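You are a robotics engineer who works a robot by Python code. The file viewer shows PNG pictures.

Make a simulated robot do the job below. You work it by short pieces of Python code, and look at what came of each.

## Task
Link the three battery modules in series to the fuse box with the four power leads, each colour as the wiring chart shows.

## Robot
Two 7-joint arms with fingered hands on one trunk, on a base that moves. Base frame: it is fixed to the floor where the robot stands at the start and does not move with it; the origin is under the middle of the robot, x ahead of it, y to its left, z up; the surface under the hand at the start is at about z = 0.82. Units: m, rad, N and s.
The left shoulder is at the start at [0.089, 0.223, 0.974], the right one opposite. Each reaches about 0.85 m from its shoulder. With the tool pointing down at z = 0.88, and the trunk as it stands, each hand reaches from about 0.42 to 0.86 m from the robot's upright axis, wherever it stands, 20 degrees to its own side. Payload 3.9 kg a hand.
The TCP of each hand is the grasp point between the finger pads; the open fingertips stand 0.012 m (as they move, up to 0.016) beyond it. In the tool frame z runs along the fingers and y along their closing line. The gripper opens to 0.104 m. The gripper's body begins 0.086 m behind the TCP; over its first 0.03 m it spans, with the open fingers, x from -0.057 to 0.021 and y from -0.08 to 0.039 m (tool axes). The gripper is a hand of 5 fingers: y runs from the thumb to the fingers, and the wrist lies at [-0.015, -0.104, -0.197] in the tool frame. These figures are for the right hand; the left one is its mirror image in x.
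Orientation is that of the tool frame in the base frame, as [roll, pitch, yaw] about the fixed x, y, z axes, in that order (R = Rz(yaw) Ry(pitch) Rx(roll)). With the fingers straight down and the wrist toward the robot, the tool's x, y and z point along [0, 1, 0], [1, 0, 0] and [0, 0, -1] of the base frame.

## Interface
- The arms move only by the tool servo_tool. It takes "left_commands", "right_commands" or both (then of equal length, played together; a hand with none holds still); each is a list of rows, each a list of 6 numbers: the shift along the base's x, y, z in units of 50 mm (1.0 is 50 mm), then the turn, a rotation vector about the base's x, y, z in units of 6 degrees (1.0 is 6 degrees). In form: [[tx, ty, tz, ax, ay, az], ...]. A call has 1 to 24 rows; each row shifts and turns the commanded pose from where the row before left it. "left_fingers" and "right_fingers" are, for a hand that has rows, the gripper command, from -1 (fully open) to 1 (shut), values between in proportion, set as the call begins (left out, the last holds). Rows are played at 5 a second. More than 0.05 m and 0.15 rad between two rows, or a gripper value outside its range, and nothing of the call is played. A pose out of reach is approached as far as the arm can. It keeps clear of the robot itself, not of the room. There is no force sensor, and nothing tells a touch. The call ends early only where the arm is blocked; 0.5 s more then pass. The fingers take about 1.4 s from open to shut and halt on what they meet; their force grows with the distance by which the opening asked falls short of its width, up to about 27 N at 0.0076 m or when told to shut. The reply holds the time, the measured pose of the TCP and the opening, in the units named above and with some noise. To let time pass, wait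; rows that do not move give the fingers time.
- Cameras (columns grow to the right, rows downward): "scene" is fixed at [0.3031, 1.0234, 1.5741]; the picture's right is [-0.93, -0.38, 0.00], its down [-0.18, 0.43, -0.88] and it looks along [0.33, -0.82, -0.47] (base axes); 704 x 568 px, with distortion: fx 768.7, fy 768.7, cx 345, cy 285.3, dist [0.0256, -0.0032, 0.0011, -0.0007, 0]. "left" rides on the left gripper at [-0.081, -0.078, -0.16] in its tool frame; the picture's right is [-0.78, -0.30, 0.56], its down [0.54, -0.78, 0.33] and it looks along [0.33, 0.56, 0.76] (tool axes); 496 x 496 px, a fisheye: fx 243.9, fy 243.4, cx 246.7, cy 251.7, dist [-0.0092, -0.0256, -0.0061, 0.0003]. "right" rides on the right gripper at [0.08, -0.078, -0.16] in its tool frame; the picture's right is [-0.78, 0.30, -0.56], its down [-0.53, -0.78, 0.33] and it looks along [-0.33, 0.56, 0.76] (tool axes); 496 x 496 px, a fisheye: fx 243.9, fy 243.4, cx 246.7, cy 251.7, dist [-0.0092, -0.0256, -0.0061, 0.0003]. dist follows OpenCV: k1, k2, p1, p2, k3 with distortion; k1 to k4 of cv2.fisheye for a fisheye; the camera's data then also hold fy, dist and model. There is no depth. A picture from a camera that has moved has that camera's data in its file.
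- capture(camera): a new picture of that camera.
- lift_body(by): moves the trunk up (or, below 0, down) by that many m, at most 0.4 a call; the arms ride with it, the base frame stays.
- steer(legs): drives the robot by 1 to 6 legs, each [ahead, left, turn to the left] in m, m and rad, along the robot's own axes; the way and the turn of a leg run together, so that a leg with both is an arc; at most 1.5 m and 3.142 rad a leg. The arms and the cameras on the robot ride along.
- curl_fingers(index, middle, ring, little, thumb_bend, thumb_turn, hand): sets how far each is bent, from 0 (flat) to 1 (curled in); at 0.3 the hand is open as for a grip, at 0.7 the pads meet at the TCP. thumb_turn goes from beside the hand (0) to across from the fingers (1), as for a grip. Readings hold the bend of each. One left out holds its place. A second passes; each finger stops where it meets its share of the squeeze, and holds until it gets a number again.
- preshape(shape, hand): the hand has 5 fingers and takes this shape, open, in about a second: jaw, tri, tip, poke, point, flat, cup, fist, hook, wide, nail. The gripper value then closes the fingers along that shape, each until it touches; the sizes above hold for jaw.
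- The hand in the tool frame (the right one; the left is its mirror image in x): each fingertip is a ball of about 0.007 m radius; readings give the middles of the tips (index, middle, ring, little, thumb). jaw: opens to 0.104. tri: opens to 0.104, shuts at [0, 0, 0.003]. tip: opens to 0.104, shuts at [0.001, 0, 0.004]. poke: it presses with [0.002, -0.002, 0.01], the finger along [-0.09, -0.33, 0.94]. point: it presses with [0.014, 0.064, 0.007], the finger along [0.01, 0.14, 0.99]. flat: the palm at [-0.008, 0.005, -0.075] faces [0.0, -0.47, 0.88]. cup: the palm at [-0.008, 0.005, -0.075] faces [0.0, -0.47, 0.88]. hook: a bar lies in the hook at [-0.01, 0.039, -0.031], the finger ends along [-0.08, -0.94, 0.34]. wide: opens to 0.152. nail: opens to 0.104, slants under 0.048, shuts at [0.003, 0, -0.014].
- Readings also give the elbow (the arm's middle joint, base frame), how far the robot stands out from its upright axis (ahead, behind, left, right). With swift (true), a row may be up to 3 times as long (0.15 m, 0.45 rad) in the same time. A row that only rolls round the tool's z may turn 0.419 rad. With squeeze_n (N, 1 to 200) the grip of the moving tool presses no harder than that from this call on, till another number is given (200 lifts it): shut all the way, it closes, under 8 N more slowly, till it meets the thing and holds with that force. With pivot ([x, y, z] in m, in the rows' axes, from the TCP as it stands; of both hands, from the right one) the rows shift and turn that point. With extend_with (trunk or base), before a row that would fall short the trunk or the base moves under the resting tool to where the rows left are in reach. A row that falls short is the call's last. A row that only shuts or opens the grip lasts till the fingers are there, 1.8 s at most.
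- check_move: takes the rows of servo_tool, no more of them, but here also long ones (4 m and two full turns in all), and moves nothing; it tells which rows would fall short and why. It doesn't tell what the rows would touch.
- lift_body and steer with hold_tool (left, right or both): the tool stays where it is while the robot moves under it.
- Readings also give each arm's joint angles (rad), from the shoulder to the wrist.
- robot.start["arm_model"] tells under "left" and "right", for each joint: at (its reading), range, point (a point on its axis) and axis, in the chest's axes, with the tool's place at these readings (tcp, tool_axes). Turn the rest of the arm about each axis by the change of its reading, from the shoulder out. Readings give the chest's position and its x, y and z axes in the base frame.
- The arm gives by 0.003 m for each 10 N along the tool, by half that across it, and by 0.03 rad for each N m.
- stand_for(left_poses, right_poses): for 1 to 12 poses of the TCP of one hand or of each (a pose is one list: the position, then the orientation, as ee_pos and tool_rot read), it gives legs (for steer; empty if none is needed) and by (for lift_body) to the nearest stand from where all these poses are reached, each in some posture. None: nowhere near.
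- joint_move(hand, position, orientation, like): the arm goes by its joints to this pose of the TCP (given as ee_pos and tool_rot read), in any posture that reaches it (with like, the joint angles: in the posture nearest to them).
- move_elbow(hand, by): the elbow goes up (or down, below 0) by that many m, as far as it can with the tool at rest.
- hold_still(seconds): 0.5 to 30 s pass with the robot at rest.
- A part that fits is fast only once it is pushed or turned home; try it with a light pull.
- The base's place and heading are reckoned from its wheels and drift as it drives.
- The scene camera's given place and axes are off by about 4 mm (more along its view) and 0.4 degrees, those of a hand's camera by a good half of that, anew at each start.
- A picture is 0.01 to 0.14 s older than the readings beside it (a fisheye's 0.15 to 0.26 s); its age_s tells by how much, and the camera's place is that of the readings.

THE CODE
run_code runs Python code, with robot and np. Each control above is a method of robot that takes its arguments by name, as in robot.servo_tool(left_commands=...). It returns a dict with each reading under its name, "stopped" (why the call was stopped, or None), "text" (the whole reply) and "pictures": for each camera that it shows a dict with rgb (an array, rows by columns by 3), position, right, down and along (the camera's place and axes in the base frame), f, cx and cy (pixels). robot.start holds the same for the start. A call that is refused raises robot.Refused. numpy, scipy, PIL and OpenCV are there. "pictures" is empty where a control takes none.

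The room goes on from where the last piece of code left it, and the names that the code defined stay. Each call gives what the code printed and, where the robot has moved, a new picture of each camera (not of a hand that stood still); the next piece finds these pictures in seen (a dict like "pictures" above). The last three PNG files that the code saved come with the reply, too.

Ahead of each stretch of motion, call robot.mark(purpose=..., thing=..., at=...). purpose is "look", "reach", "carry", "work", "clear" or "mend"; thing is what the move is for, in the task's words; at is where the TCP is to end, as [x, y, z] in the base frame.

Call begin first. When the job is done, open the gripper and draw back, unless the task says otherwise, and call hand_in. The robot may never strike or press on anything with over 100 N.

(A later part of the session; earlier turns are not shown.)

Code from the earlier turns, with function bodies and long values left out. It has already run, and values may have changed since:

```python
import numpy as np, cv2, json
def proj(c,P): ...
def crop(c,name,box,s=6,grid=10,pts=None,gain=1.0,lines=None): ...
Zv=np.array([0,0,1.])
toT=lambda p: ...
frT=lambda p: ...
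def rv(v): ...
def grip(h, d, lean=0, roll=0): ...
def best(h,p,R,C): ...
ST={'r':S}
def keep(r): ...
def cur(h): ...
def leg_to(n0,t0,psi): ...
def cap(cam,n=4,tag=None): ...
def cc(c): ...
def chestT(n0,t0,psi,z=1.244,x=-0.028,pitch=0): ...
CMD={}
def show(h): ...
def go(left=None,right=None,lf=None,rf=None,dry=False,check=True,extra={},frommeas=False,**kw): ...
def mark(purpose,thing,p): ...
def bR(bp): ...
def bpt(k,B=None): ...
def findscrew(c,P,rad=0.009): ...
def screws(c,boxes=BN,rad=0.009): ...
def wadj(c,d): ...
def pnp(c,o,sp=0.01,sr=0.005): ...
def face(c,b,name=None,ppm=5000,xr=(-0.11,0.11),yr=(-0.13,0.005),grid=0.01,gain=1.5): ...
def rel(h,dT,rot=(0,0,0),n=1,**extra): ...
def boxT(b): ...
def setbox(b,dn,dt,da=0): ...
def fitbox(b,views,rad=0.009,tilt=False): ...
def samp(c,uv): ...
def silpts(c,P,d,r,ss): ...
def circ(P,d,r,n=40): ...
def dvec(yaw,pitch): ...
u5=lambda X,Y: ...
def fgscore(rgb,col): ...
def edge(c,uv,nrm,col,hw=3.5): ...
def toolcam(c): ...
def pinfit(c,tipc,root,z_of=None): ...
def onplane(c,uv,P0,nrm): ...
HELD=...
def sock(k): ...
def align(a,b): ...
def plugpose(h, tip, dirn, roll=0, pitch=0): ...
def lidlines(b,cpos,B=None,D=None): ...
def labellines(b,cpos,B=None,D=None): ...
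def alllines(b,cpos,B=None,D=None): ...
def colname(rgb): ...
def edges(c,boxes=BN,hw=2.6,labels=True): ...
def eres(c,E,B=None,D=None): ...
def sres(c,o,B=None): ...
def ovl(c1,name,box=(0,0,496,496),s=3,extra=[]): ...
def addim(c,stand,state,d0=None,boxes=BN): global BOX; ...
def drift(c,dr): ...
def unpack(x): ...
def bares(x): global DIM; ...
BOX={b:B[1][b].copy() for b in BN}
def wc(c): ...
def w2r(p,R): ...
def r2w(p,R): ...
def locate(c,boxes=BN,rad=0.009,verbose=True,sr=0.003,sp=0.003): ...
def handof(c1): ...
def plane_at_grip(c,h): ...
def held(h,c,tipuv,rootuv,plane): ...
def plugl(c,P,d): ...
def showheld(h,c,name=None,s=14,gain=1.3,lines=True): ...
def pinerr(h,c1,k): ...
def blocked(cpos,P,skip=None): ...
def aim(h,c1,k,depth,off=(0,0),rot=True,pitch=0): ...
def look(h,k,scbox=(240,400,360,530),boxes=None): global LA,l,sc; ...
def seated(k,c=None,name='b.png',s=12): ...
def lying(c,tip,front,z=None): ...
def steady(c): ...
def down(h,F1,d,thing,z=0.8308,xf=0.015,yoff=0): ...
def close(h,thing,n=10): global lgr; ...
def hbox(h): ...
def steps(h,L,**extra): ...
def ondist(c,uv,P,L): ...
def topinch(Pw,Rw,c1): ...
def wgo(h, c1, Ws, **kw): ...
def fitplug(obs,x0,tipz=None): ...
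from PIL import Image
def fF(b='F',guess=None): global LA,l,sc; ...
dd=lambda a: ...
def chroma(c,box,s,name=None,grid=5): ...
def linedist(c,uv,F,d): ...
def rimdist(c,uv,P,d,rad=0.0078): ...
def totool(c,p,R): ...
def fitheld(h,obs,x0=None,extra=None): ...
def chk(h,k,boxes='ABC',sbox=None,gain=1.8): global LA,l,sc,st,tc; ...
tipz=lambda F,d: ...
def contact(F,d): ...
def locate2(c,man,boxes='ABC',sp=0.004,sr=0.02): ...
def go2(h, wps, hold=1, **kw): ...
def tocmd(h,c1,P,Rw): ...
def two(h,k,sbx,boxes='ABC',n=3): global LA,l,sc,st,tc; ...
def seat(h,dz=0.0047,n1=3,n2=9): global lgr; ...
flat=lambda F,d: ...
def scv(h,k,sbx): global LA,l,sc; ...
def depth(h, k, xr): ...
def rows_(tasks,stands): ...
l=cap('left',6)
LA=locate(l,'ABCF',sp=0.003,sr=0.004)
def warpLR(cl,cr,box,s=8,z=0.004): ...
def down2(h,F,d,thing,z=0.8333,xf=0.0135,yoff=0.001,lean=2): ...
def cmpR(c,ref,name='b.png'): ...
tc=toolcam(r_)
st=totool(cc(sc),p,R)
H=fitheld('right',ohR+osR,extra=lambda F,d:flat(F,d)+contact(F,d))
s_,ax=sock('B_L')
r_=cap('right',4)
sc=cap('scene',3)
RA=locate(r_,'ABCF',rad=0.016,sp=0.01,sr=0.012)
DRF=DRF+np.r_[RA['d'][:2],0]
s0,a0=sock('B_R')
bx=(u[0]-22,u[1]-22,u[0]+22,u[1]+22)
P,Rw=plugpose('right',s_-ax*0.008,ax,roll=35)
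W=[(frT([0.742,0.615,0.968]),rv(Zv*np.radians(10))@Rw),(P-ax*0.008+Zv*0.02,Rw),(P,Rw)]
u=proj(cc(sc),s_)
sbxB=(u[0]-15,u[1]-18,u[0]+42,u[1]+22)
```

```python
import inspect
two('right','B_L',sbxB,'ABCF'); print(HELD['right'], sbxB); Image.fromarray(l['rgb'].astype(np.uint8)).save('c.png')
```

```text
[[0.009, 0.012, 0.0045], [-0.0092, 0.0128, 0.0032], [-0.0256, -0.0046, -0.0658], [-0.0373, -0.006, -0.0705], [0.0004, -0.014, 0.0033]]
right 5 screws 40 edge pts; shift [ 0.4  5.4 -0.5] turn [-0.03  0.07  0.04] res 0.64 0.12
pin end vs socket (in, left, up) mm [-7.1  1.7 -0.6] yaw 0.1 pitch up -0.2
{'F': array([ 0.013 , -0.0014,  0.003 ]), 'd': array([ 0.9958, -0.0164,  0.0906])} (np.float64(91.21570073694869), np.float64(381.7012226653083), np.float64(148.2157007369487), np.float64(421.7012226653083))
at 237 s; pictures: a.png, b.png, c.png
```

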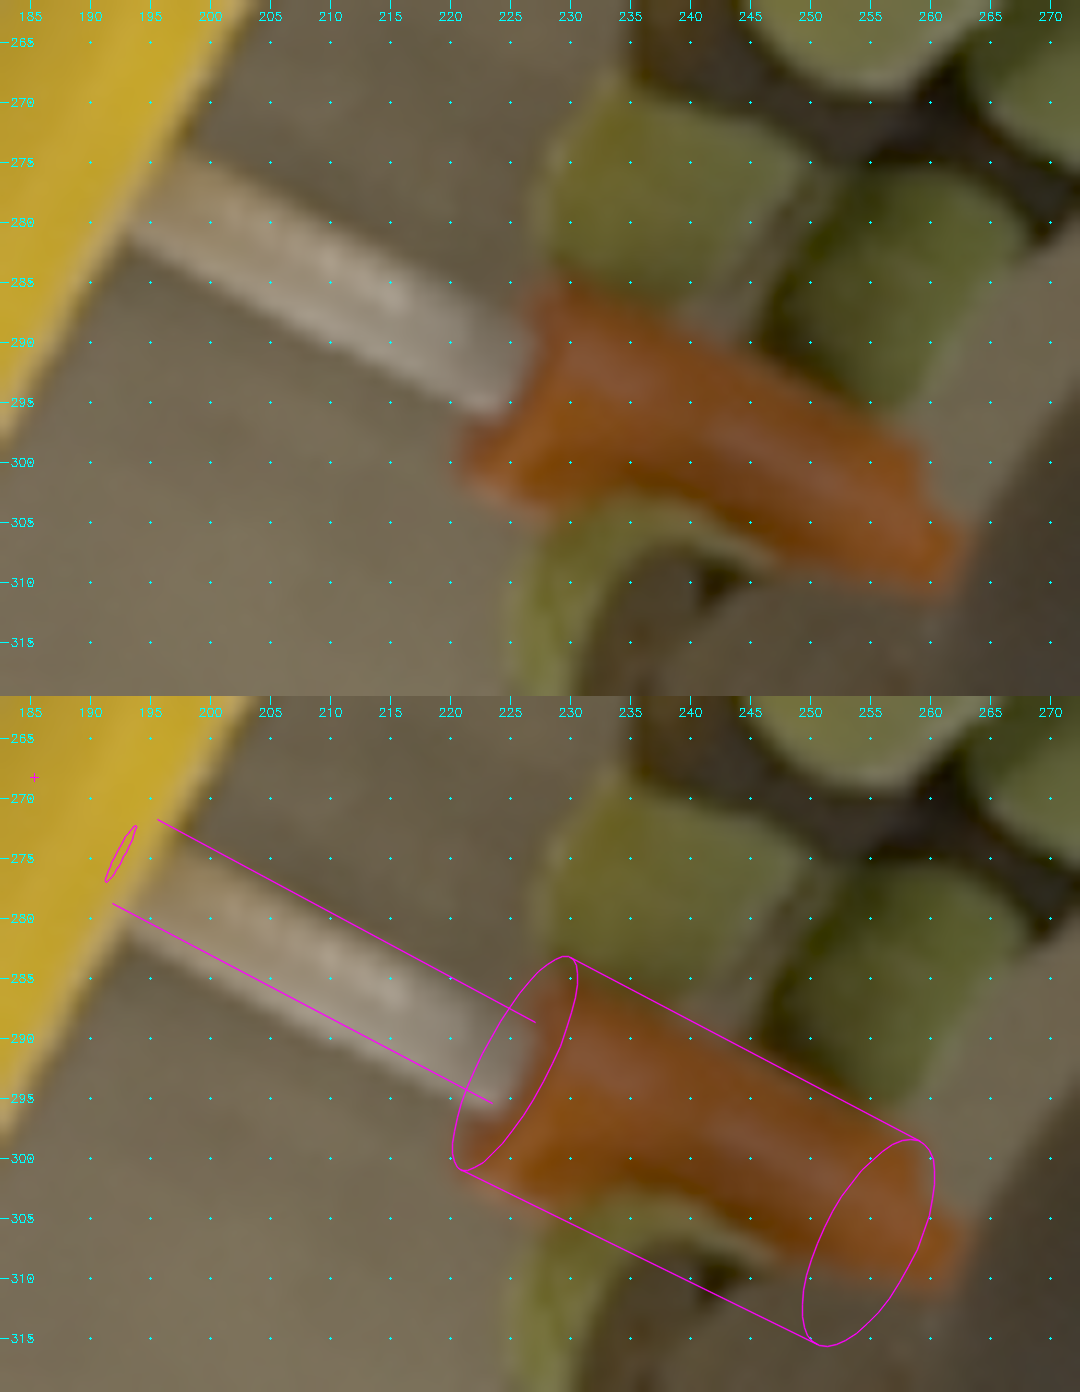

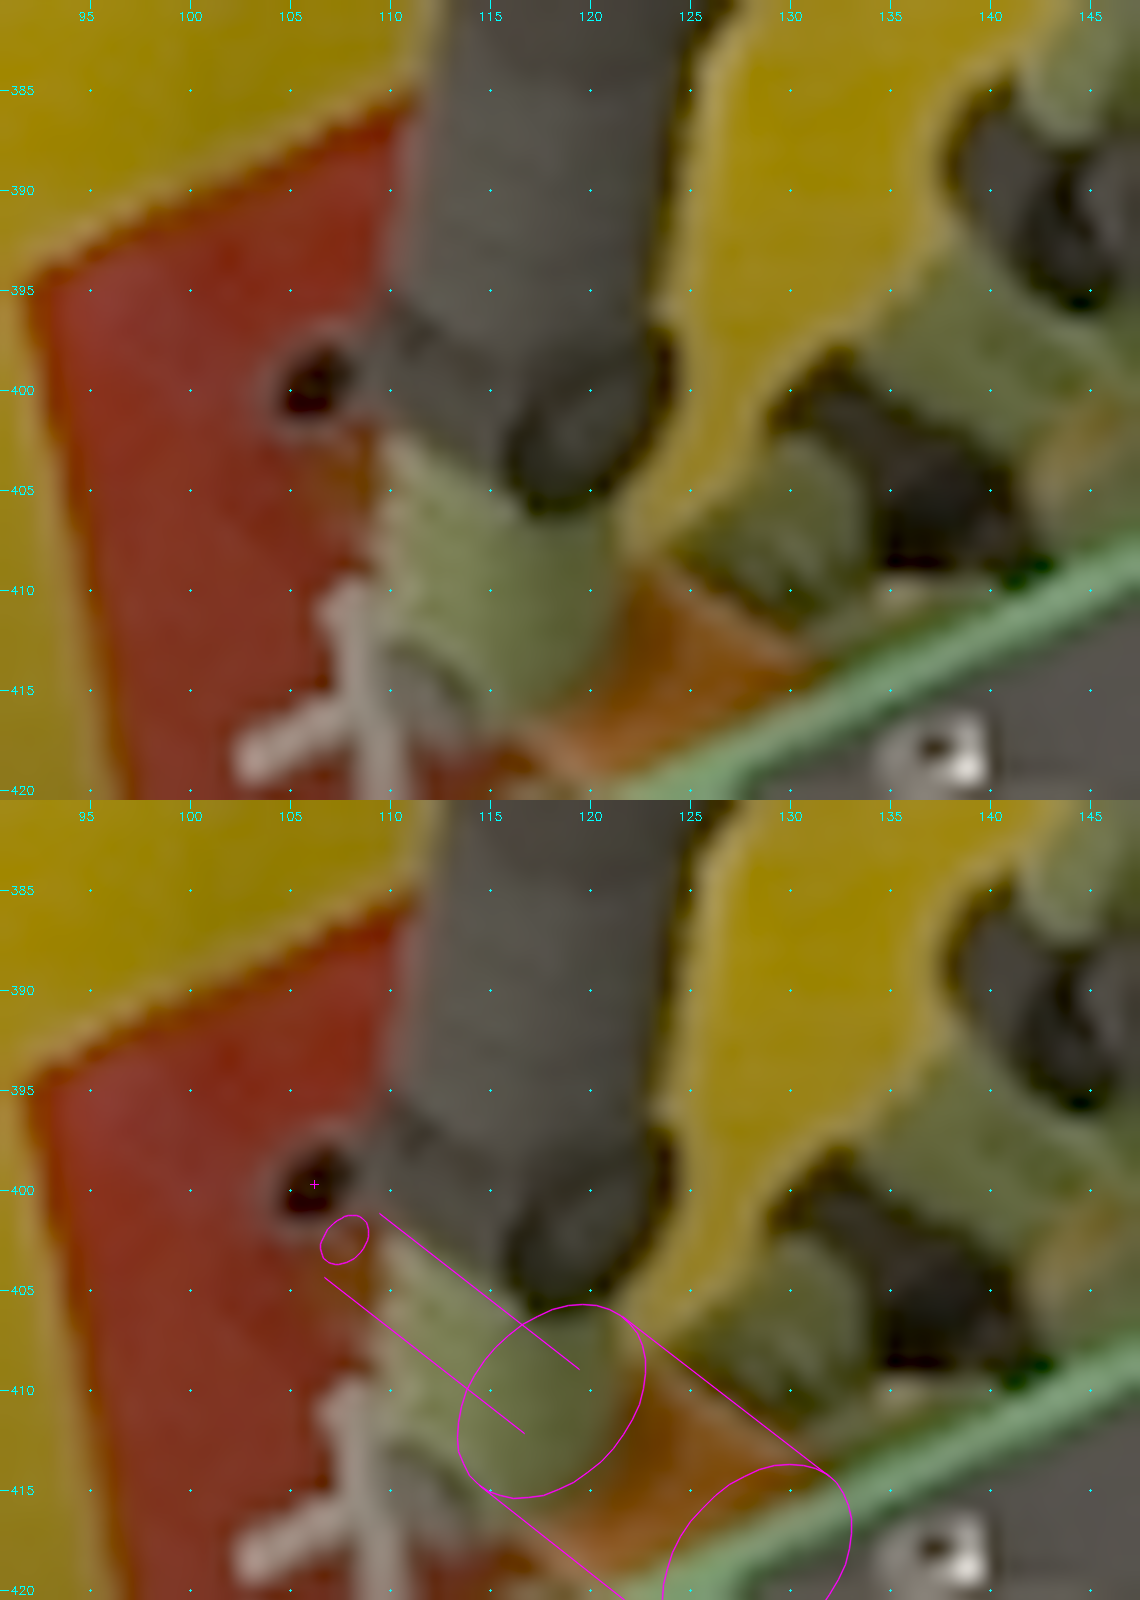

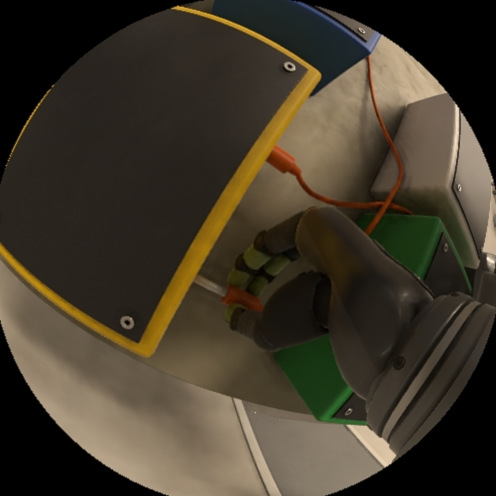

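```python
from scipy.ndimage import map_coordinates as mc
def edgepts(c,A,B,n=5,w=3.5,ch=None,sign=None):
    img=c['rgb'].astype(float); g=img.mean(2) if ch is None else img@np.array(ch,float)
    A,B=np.array(A,float),np.array(B,float); e=(B-A)/np.linalg.norm(B-A); nr=np.array([-e[1],e[0]]); out=[]
    for t in np.linspace(0,1,n):
        P=A+(B-A)*t; ss=np.arange(-w,w+.01,0.1); pr=np.mean([mc(g,[(P+e*k)[1]+ss*nr[1],(P+e*k)[0]+ss*nr[0]],order=3) for k in (-1,0,1)],0)
        gr=np.gradient(pr); gr=np.abs(gr) if sign is None else gr*sign; gr=np.maximum(gr-0.5*gr.max(),0); out.append(P+nr*(gr@ss/gr.sum()))
    return np.array(out)
l8=cap('right',8); s8=cap('scene',8)
up=edgepts(l8,(201,276),(221,286.5),4,ch=(0,0,1),sign=1); lo=edgepts(l8,(197,283),(219,294.5),4,ch=(0,0,1),sign=-1); print(up,lo)
bu=edgepts(s8,(124.5,409),(129,412.5),3,w=2.5,ch=(1,-1,0),sign=1); print(bu)
ft=np.array(ST['r']['right_fingertips'])[[0,1,4]]
obs=[(tc,'pin',u,0.4) for u in up]+[(tc,'pin',u,0.4) for u in lo]+[(tc,'root',(225.3,293),0.7)]+[(st,'body',u,0.5) for u in bu]+[(st,'body',(117,417.3),0.6),(st,'body',(119.5,419),0.6)]
H1=fitheld('right',obs,extra=contact)
H2=fitheld('right',obs+[(st,'tip',(107.5,404.5),0.7)],extra=contact)
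H3=fitheld('right',obs)
im=np.vstack([crop(s8,None,(98,394,134,422),30,2,gain=2.0),crop(s8,None,(98,394,134,422),30,2,gain=2.0,lines=plugl(st,H2['F'],H2['d']))]); Image.fromarray(im).save('b.png')
for H in (H1,H2,H3):
    HELD['right']=H; pinerr('right',LA,'B_L')
HELD['right']=H2
```

```text
[[201.0507 275.9034]
 [207.6419 279.5472]
 [214.204  283.2464]
 [220.8946 286.7008]] [[196.8071 283.369 ]
 [204.1528 287.1787]
 [211.6295 290.7377]
 [219.0442 294.4154]]
[[124.4608 409.0504]
 [126.7817 410.7093]
 [129.1937 412.251 ]]
F [12.6973 -2.099   3.0763] d [ 0.9964 -0.0467  0.0704] pitch 4.0 tip [41.5937 -3.4528  5.1173] sd [0.711  1.2987 2.9831] res [ 1.2  0.6 -0.2 -0.3  0.4  0.7  0.3  0.4 -0.   0.  -0.2  0.   0.5  0.2 -0.2  0.1  1. ]
F [12.1805 -1.6326  4.042 ] d [ 0.99   -0.017   0.1403] pitch 8.1 tip [40.8896 -2.1252  8.1095] sd [0.5416 0.485  1.0064] res [ 1.3  0.7 -0.1 -0.3  0.6  0.8  0.4  0.5  0.2  0.1  0.2  0.   0.1 -0.2 -0.3 -0.4 -0.4 -0.6  0.9]
F [12.8521 -2.4214  2.7404] d [ 0.997  -0.037   0.0682] pitch 3.9 tip [41.7647 -3.4933  4.7184] sd [0.8113 1.8578 4.1618] res [ 0.9  0.5 -0.1 -0.   0.7  0.7  0.1  0.  -0.1  0.3 -0.4 -0.1  0.5  0.3 -0.1]
pin end vs socket (in, left, up) mm [-7.4  2.8  0.7] yaw 0.8 pitch up 1.8
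pin end vs socket (in, left, up) mm [-7.9  3.4 -2.6] yaw 1.8 pitch up -2.5
pin end vs socket (in, left, up) mm [-7.3  2.5  1. ] yaw 0.3 pitch up 1.6
at 237 s; pictures: b.png
```

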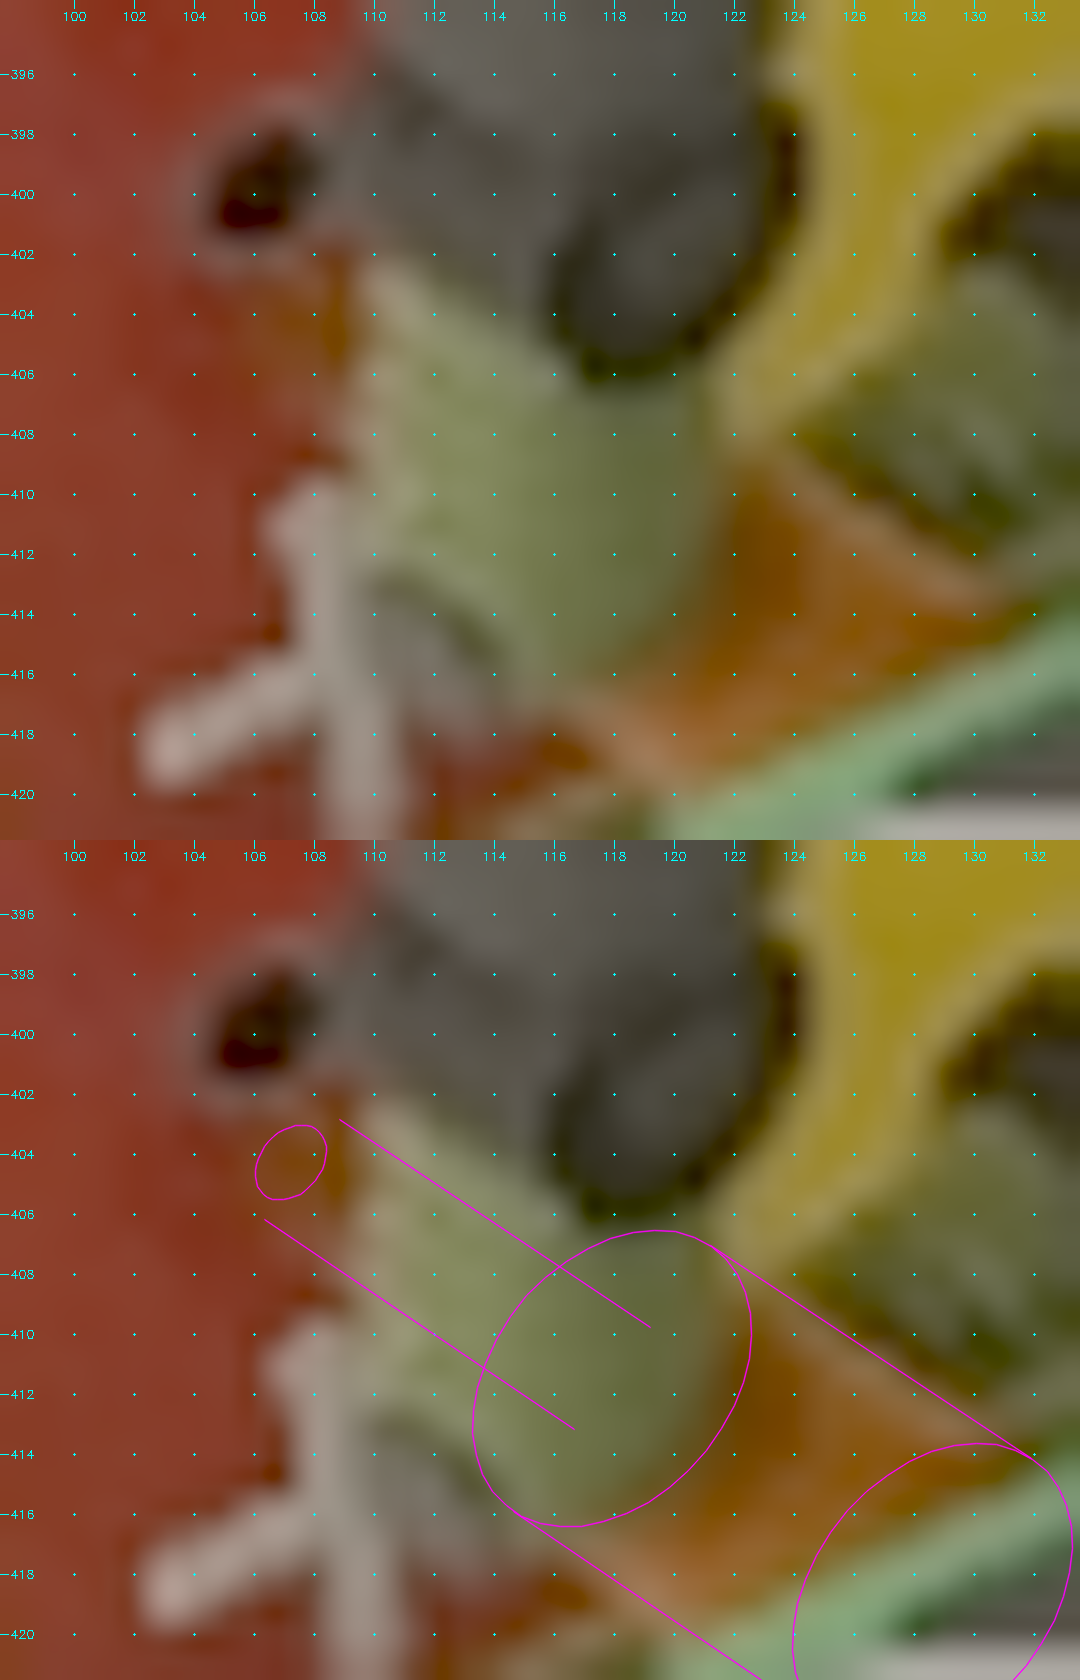

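```python
h='right'; P,Rw=aim(h,LA,'B_L',-0.003,off=(0,-0.0002),rot=False)
mark('carry','orange lead plug to B+',P); go2(h,[(P,Rw)],hold=3,v=0.004)
two('right','B_L',None,'ABCF',n=6); bxs=(98,392,134,420)
H=HELD[h]; Image.fromarray(np.vstack([crop(sc,None,bxs,30,2,gain=2.0),crop(sc,None,bxs,30,2,gain=2.0,lines=plugl(st,H['F'],H['d']),pts=[proj(cc(sc),s_)])])).save('b.png')
```

```text
t=238.2 right T=[0.7595 0.6276 0.8763] w=0.0136 q=[1.138, 0.175, -1.288, 1.133, 1.031, -1.576, 2.965] elb=[0.6446 0.3109 1.1103] err_mm=[-1.1 -0.6 -0.8] err_deg=[0.3  0.17 0.16]
[[0.009, 0.012, 0.0045], [-0.0092, 0.0128, 0.0032], [-0.0256, -0.0046, -0.0658], [-0.0373, -0.006, -0.0705], [0.0004, -0.014, 0.0033]]
right 6 screws 52 edge pts; shift [ 1.4  4.5 -0.9] turn [-0.03  0.07  0.09] res 0.51 0.12
pin end vs socket (in, left, up) mm [-3.7  0.4  0.7] yaw 1.8 pitch up -2.5
at 238 s; pictures: scene, right, a.png, b.png
```

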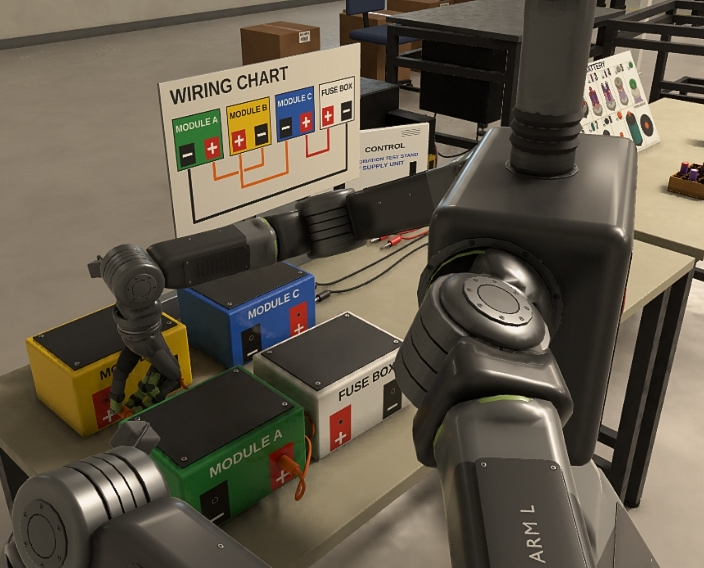

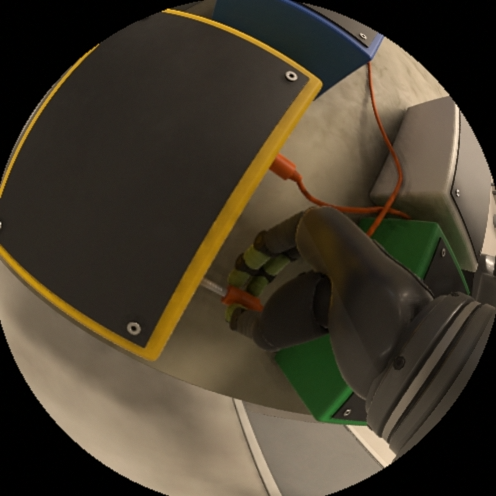

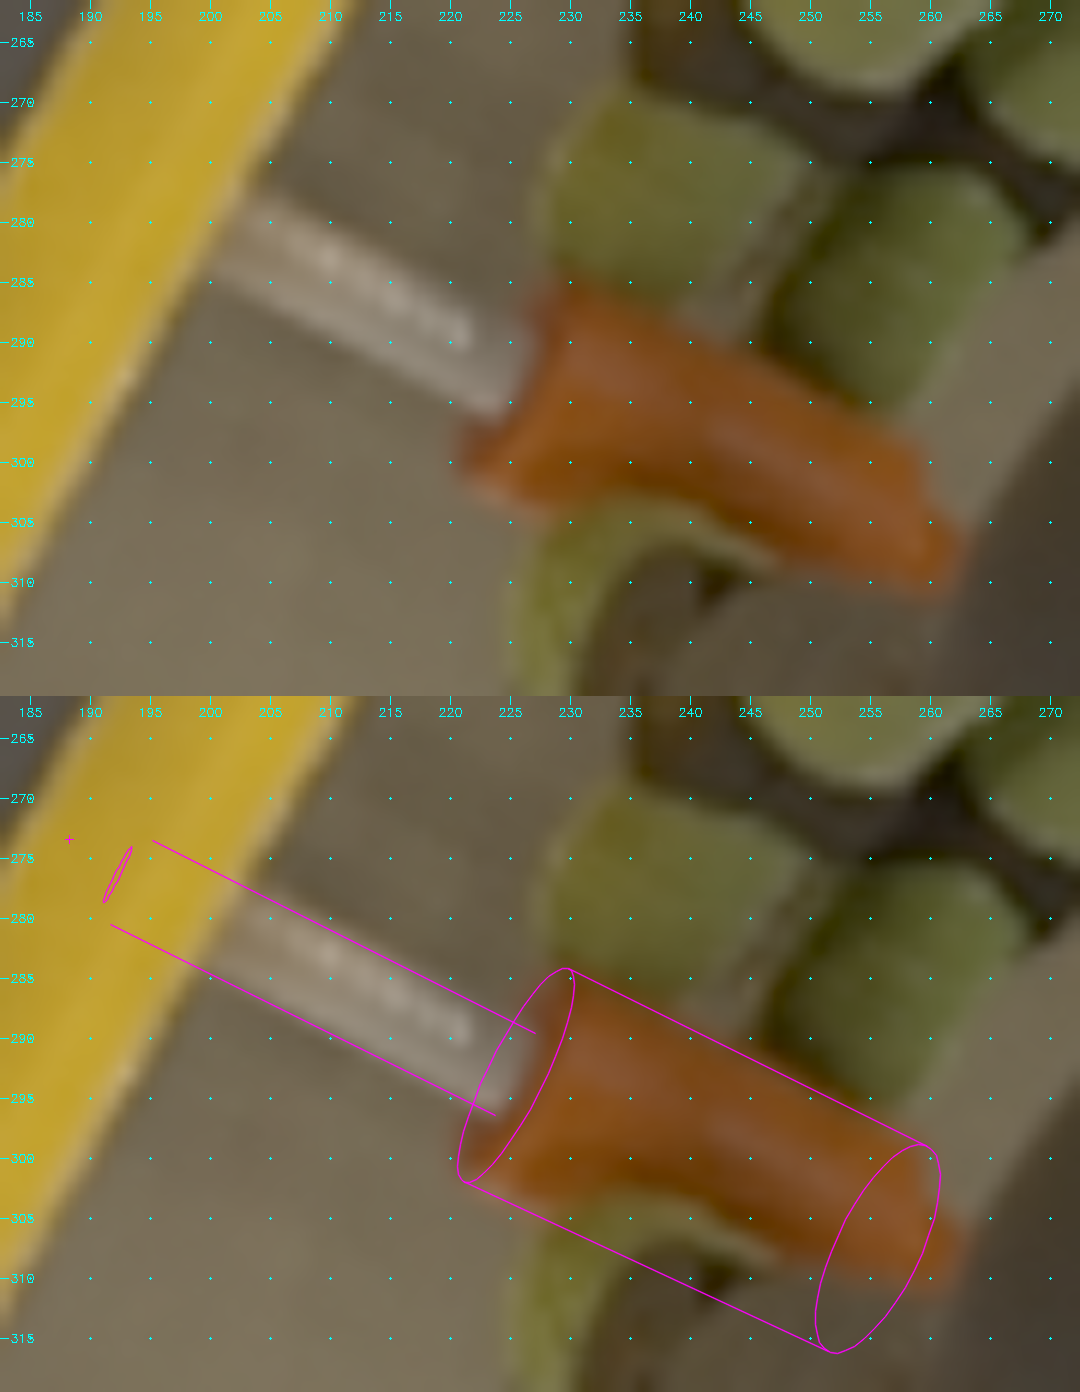

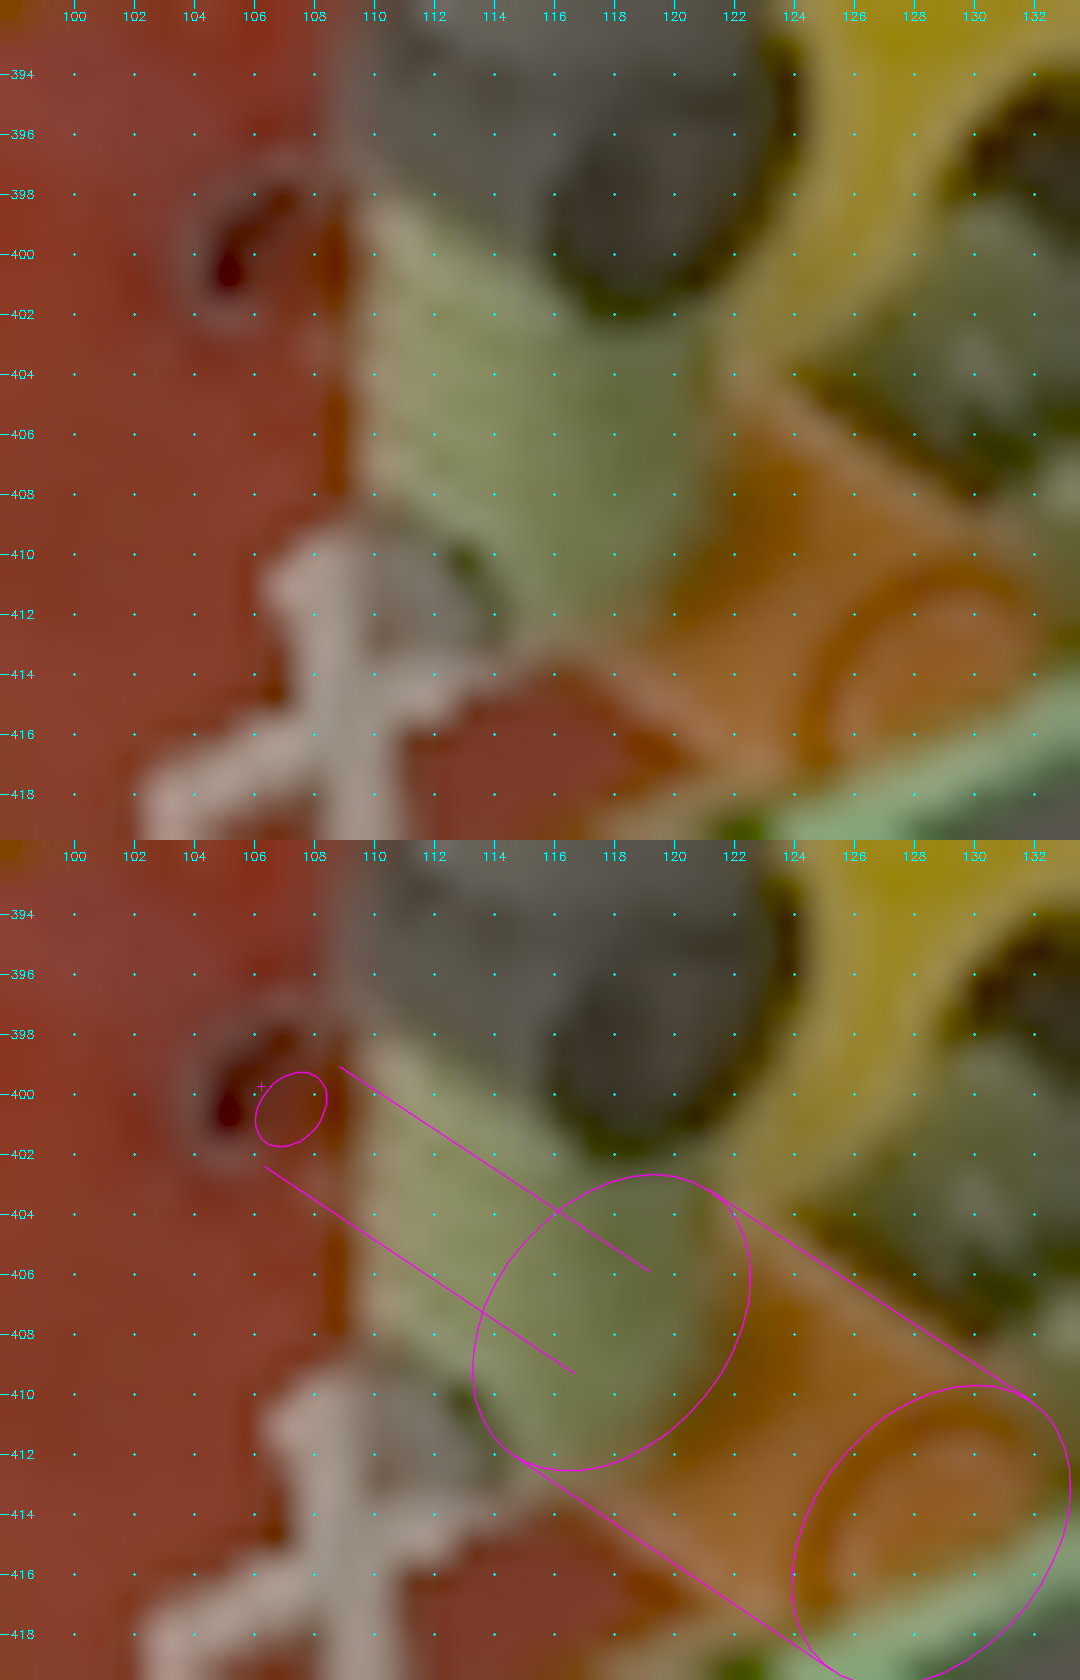

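```python
Rb=bR(BOX['B']); a_=rv(-Zv*DRF[2])@ax
mark('work','orange lead plug into B+',CMD[h][0]+a_*0.033)
steps(h,[a_*0.002+Rb@np.array([0,-0.0002,-0.0004])]+[a_*0.00175]*4+[a_*0]*3)
two('right','B_L',None,'ABCF',n=4)
H=HELD[h]; Image.fromarray(np.vstack([crop(sc,None,bxs,30,2,gain=2.0),crop(sc,None,bxs,30,2,gain=2.0,lines=plugl(st,H['F'],H['d']),pts=[proj(cc(sc),s_)])])).save('b.png')
```

```text
t=239.9 right T=[0.7686 0.6268 0.8758] w=0.0132 q=[1.145, 0.166, -1.283, 1.093, 1.031, -1.566, 2.936] elb=[0.6458 0.3102 1.1108] err_mm=[-1.  -1.3 -0.9] err_deg=[0.3  0.17 0.16]
[[0.0085, 0.0125, 0.0044], [-0.0087, 0.0123, 0.0029], [-0.0256, -0.0046, -0.0658], [-0.0373, -0.006, -0.0705], [0.0004, -0.014, 0.0033]]
right 6 screws 56 edge pts; shift [ 1.1  3.6 -1.6] turn [0.04 0.03 0.14] res 0.59 0.12
pin end vs socket (in, left, up) mm [5.2 0.1 0.2] yaw 1.8 pitch up -2.5
at 240 s; pictures: scene, right, a.png, b.png
```

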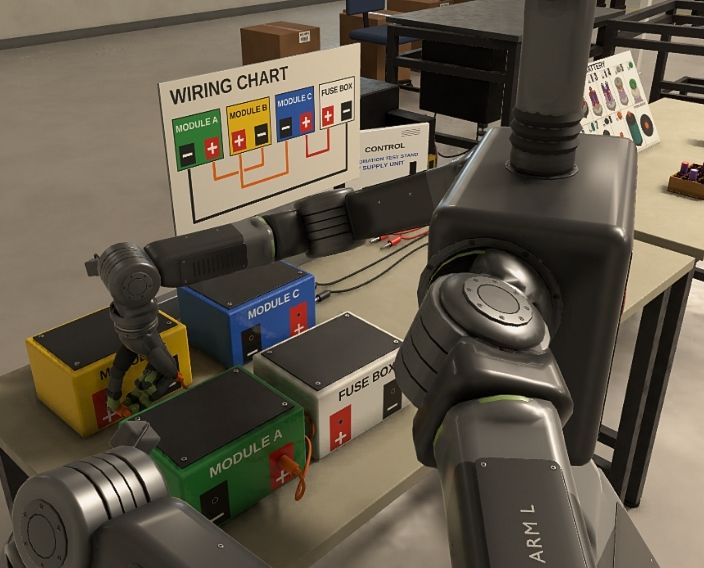

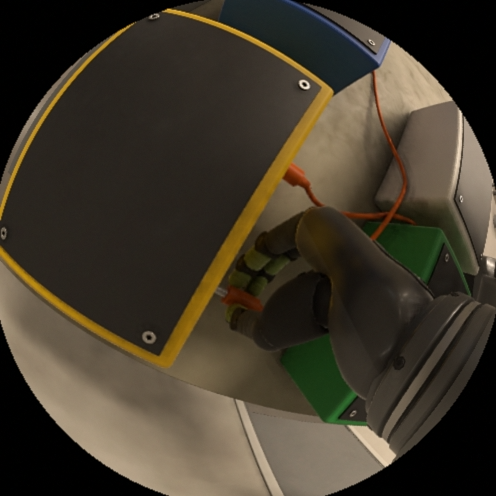

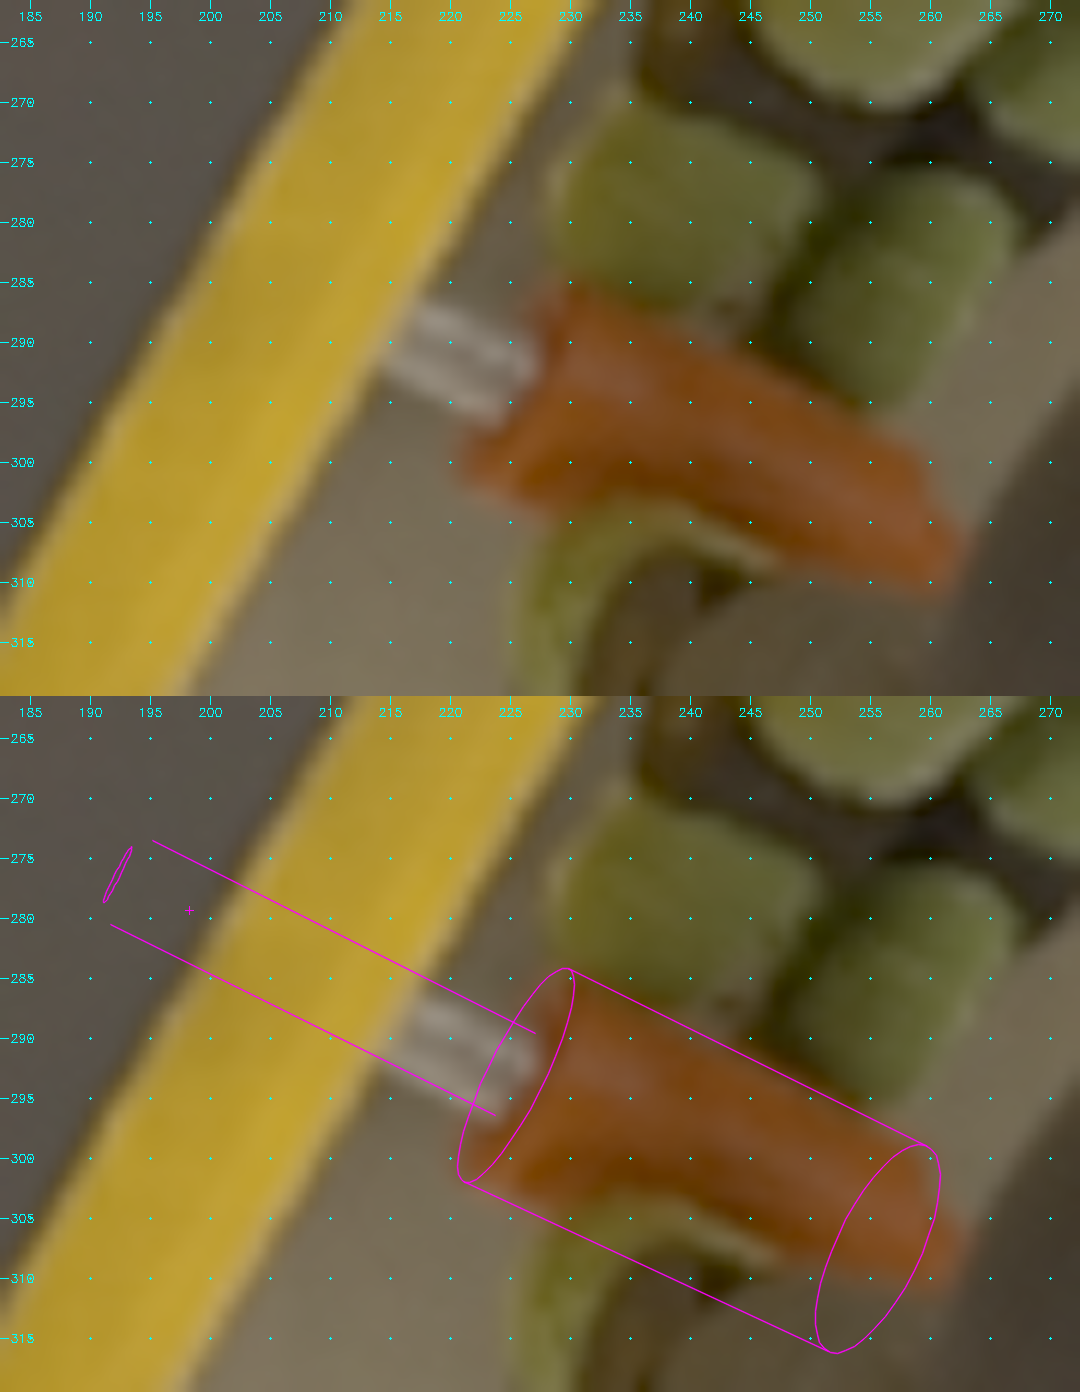

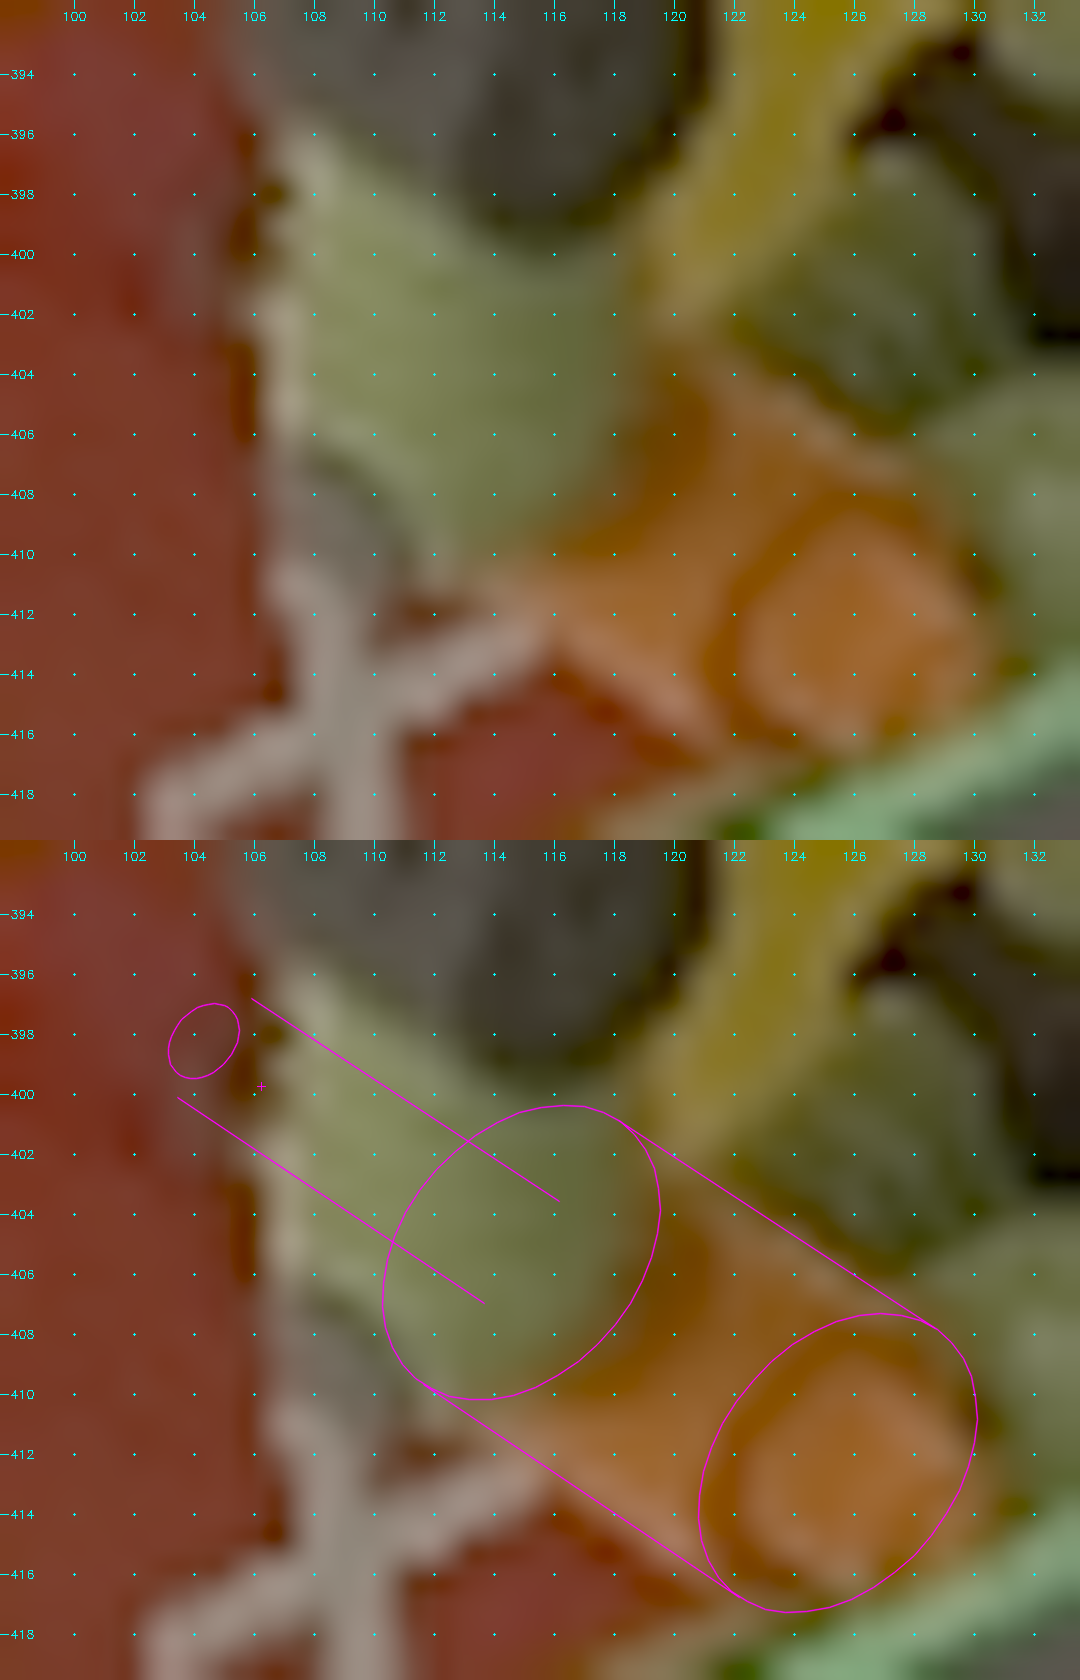

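```python
steps(h,[a_*0.002+Rb@np.array([0,0,-0.0002])]*7+[a_*0]*3,squeeze_n=12)
two('right','B_L',None,'ABCF',n=4)
H=HELD[h]; bxs=(96,388,132,416); Image.fromarray(np.vstack([crop(sc,None,bxs,30,2,gain=2.0),crop(sc,None,bxs,30,2,gain=2.0,lines=plugl(st,H['F'],H['d']),pts=[proj(cc(sc),s_)])])).save('b.png')
```

```text
t=242.0 right T=[0.7805 0.6286 0.876 ] w=0.0126 q=[1.154, 0.147, -1.278, 1.023, 1.033, -1.55, 2.887] elb=[0.643  0.3172 1.1159] err_mm=[-3.1  0.4  0.7] err_deg=[0.19 0.24 0.04]
[[0.0085, 0.0125, 0.0044], [-0.0087, 0.0122, 0.0029], [-0.0256, -0.0046, -0.0658], [-0.0373, -0.006, -0.0705], [-0.001, -0.0134, 0.0034]]
right 7 screws 60 edge pts; shift [ 0.5  3.3 -1.9] turn [ 0.04 -0.06  0.14] res 0.59 0.16
pin end vs socket (in, left, up) mm [16.7  1.2 -1.4] yaw 1.8 pitch up -2.6
at 242 s; pictures: scene, right, a.png, b.png
```

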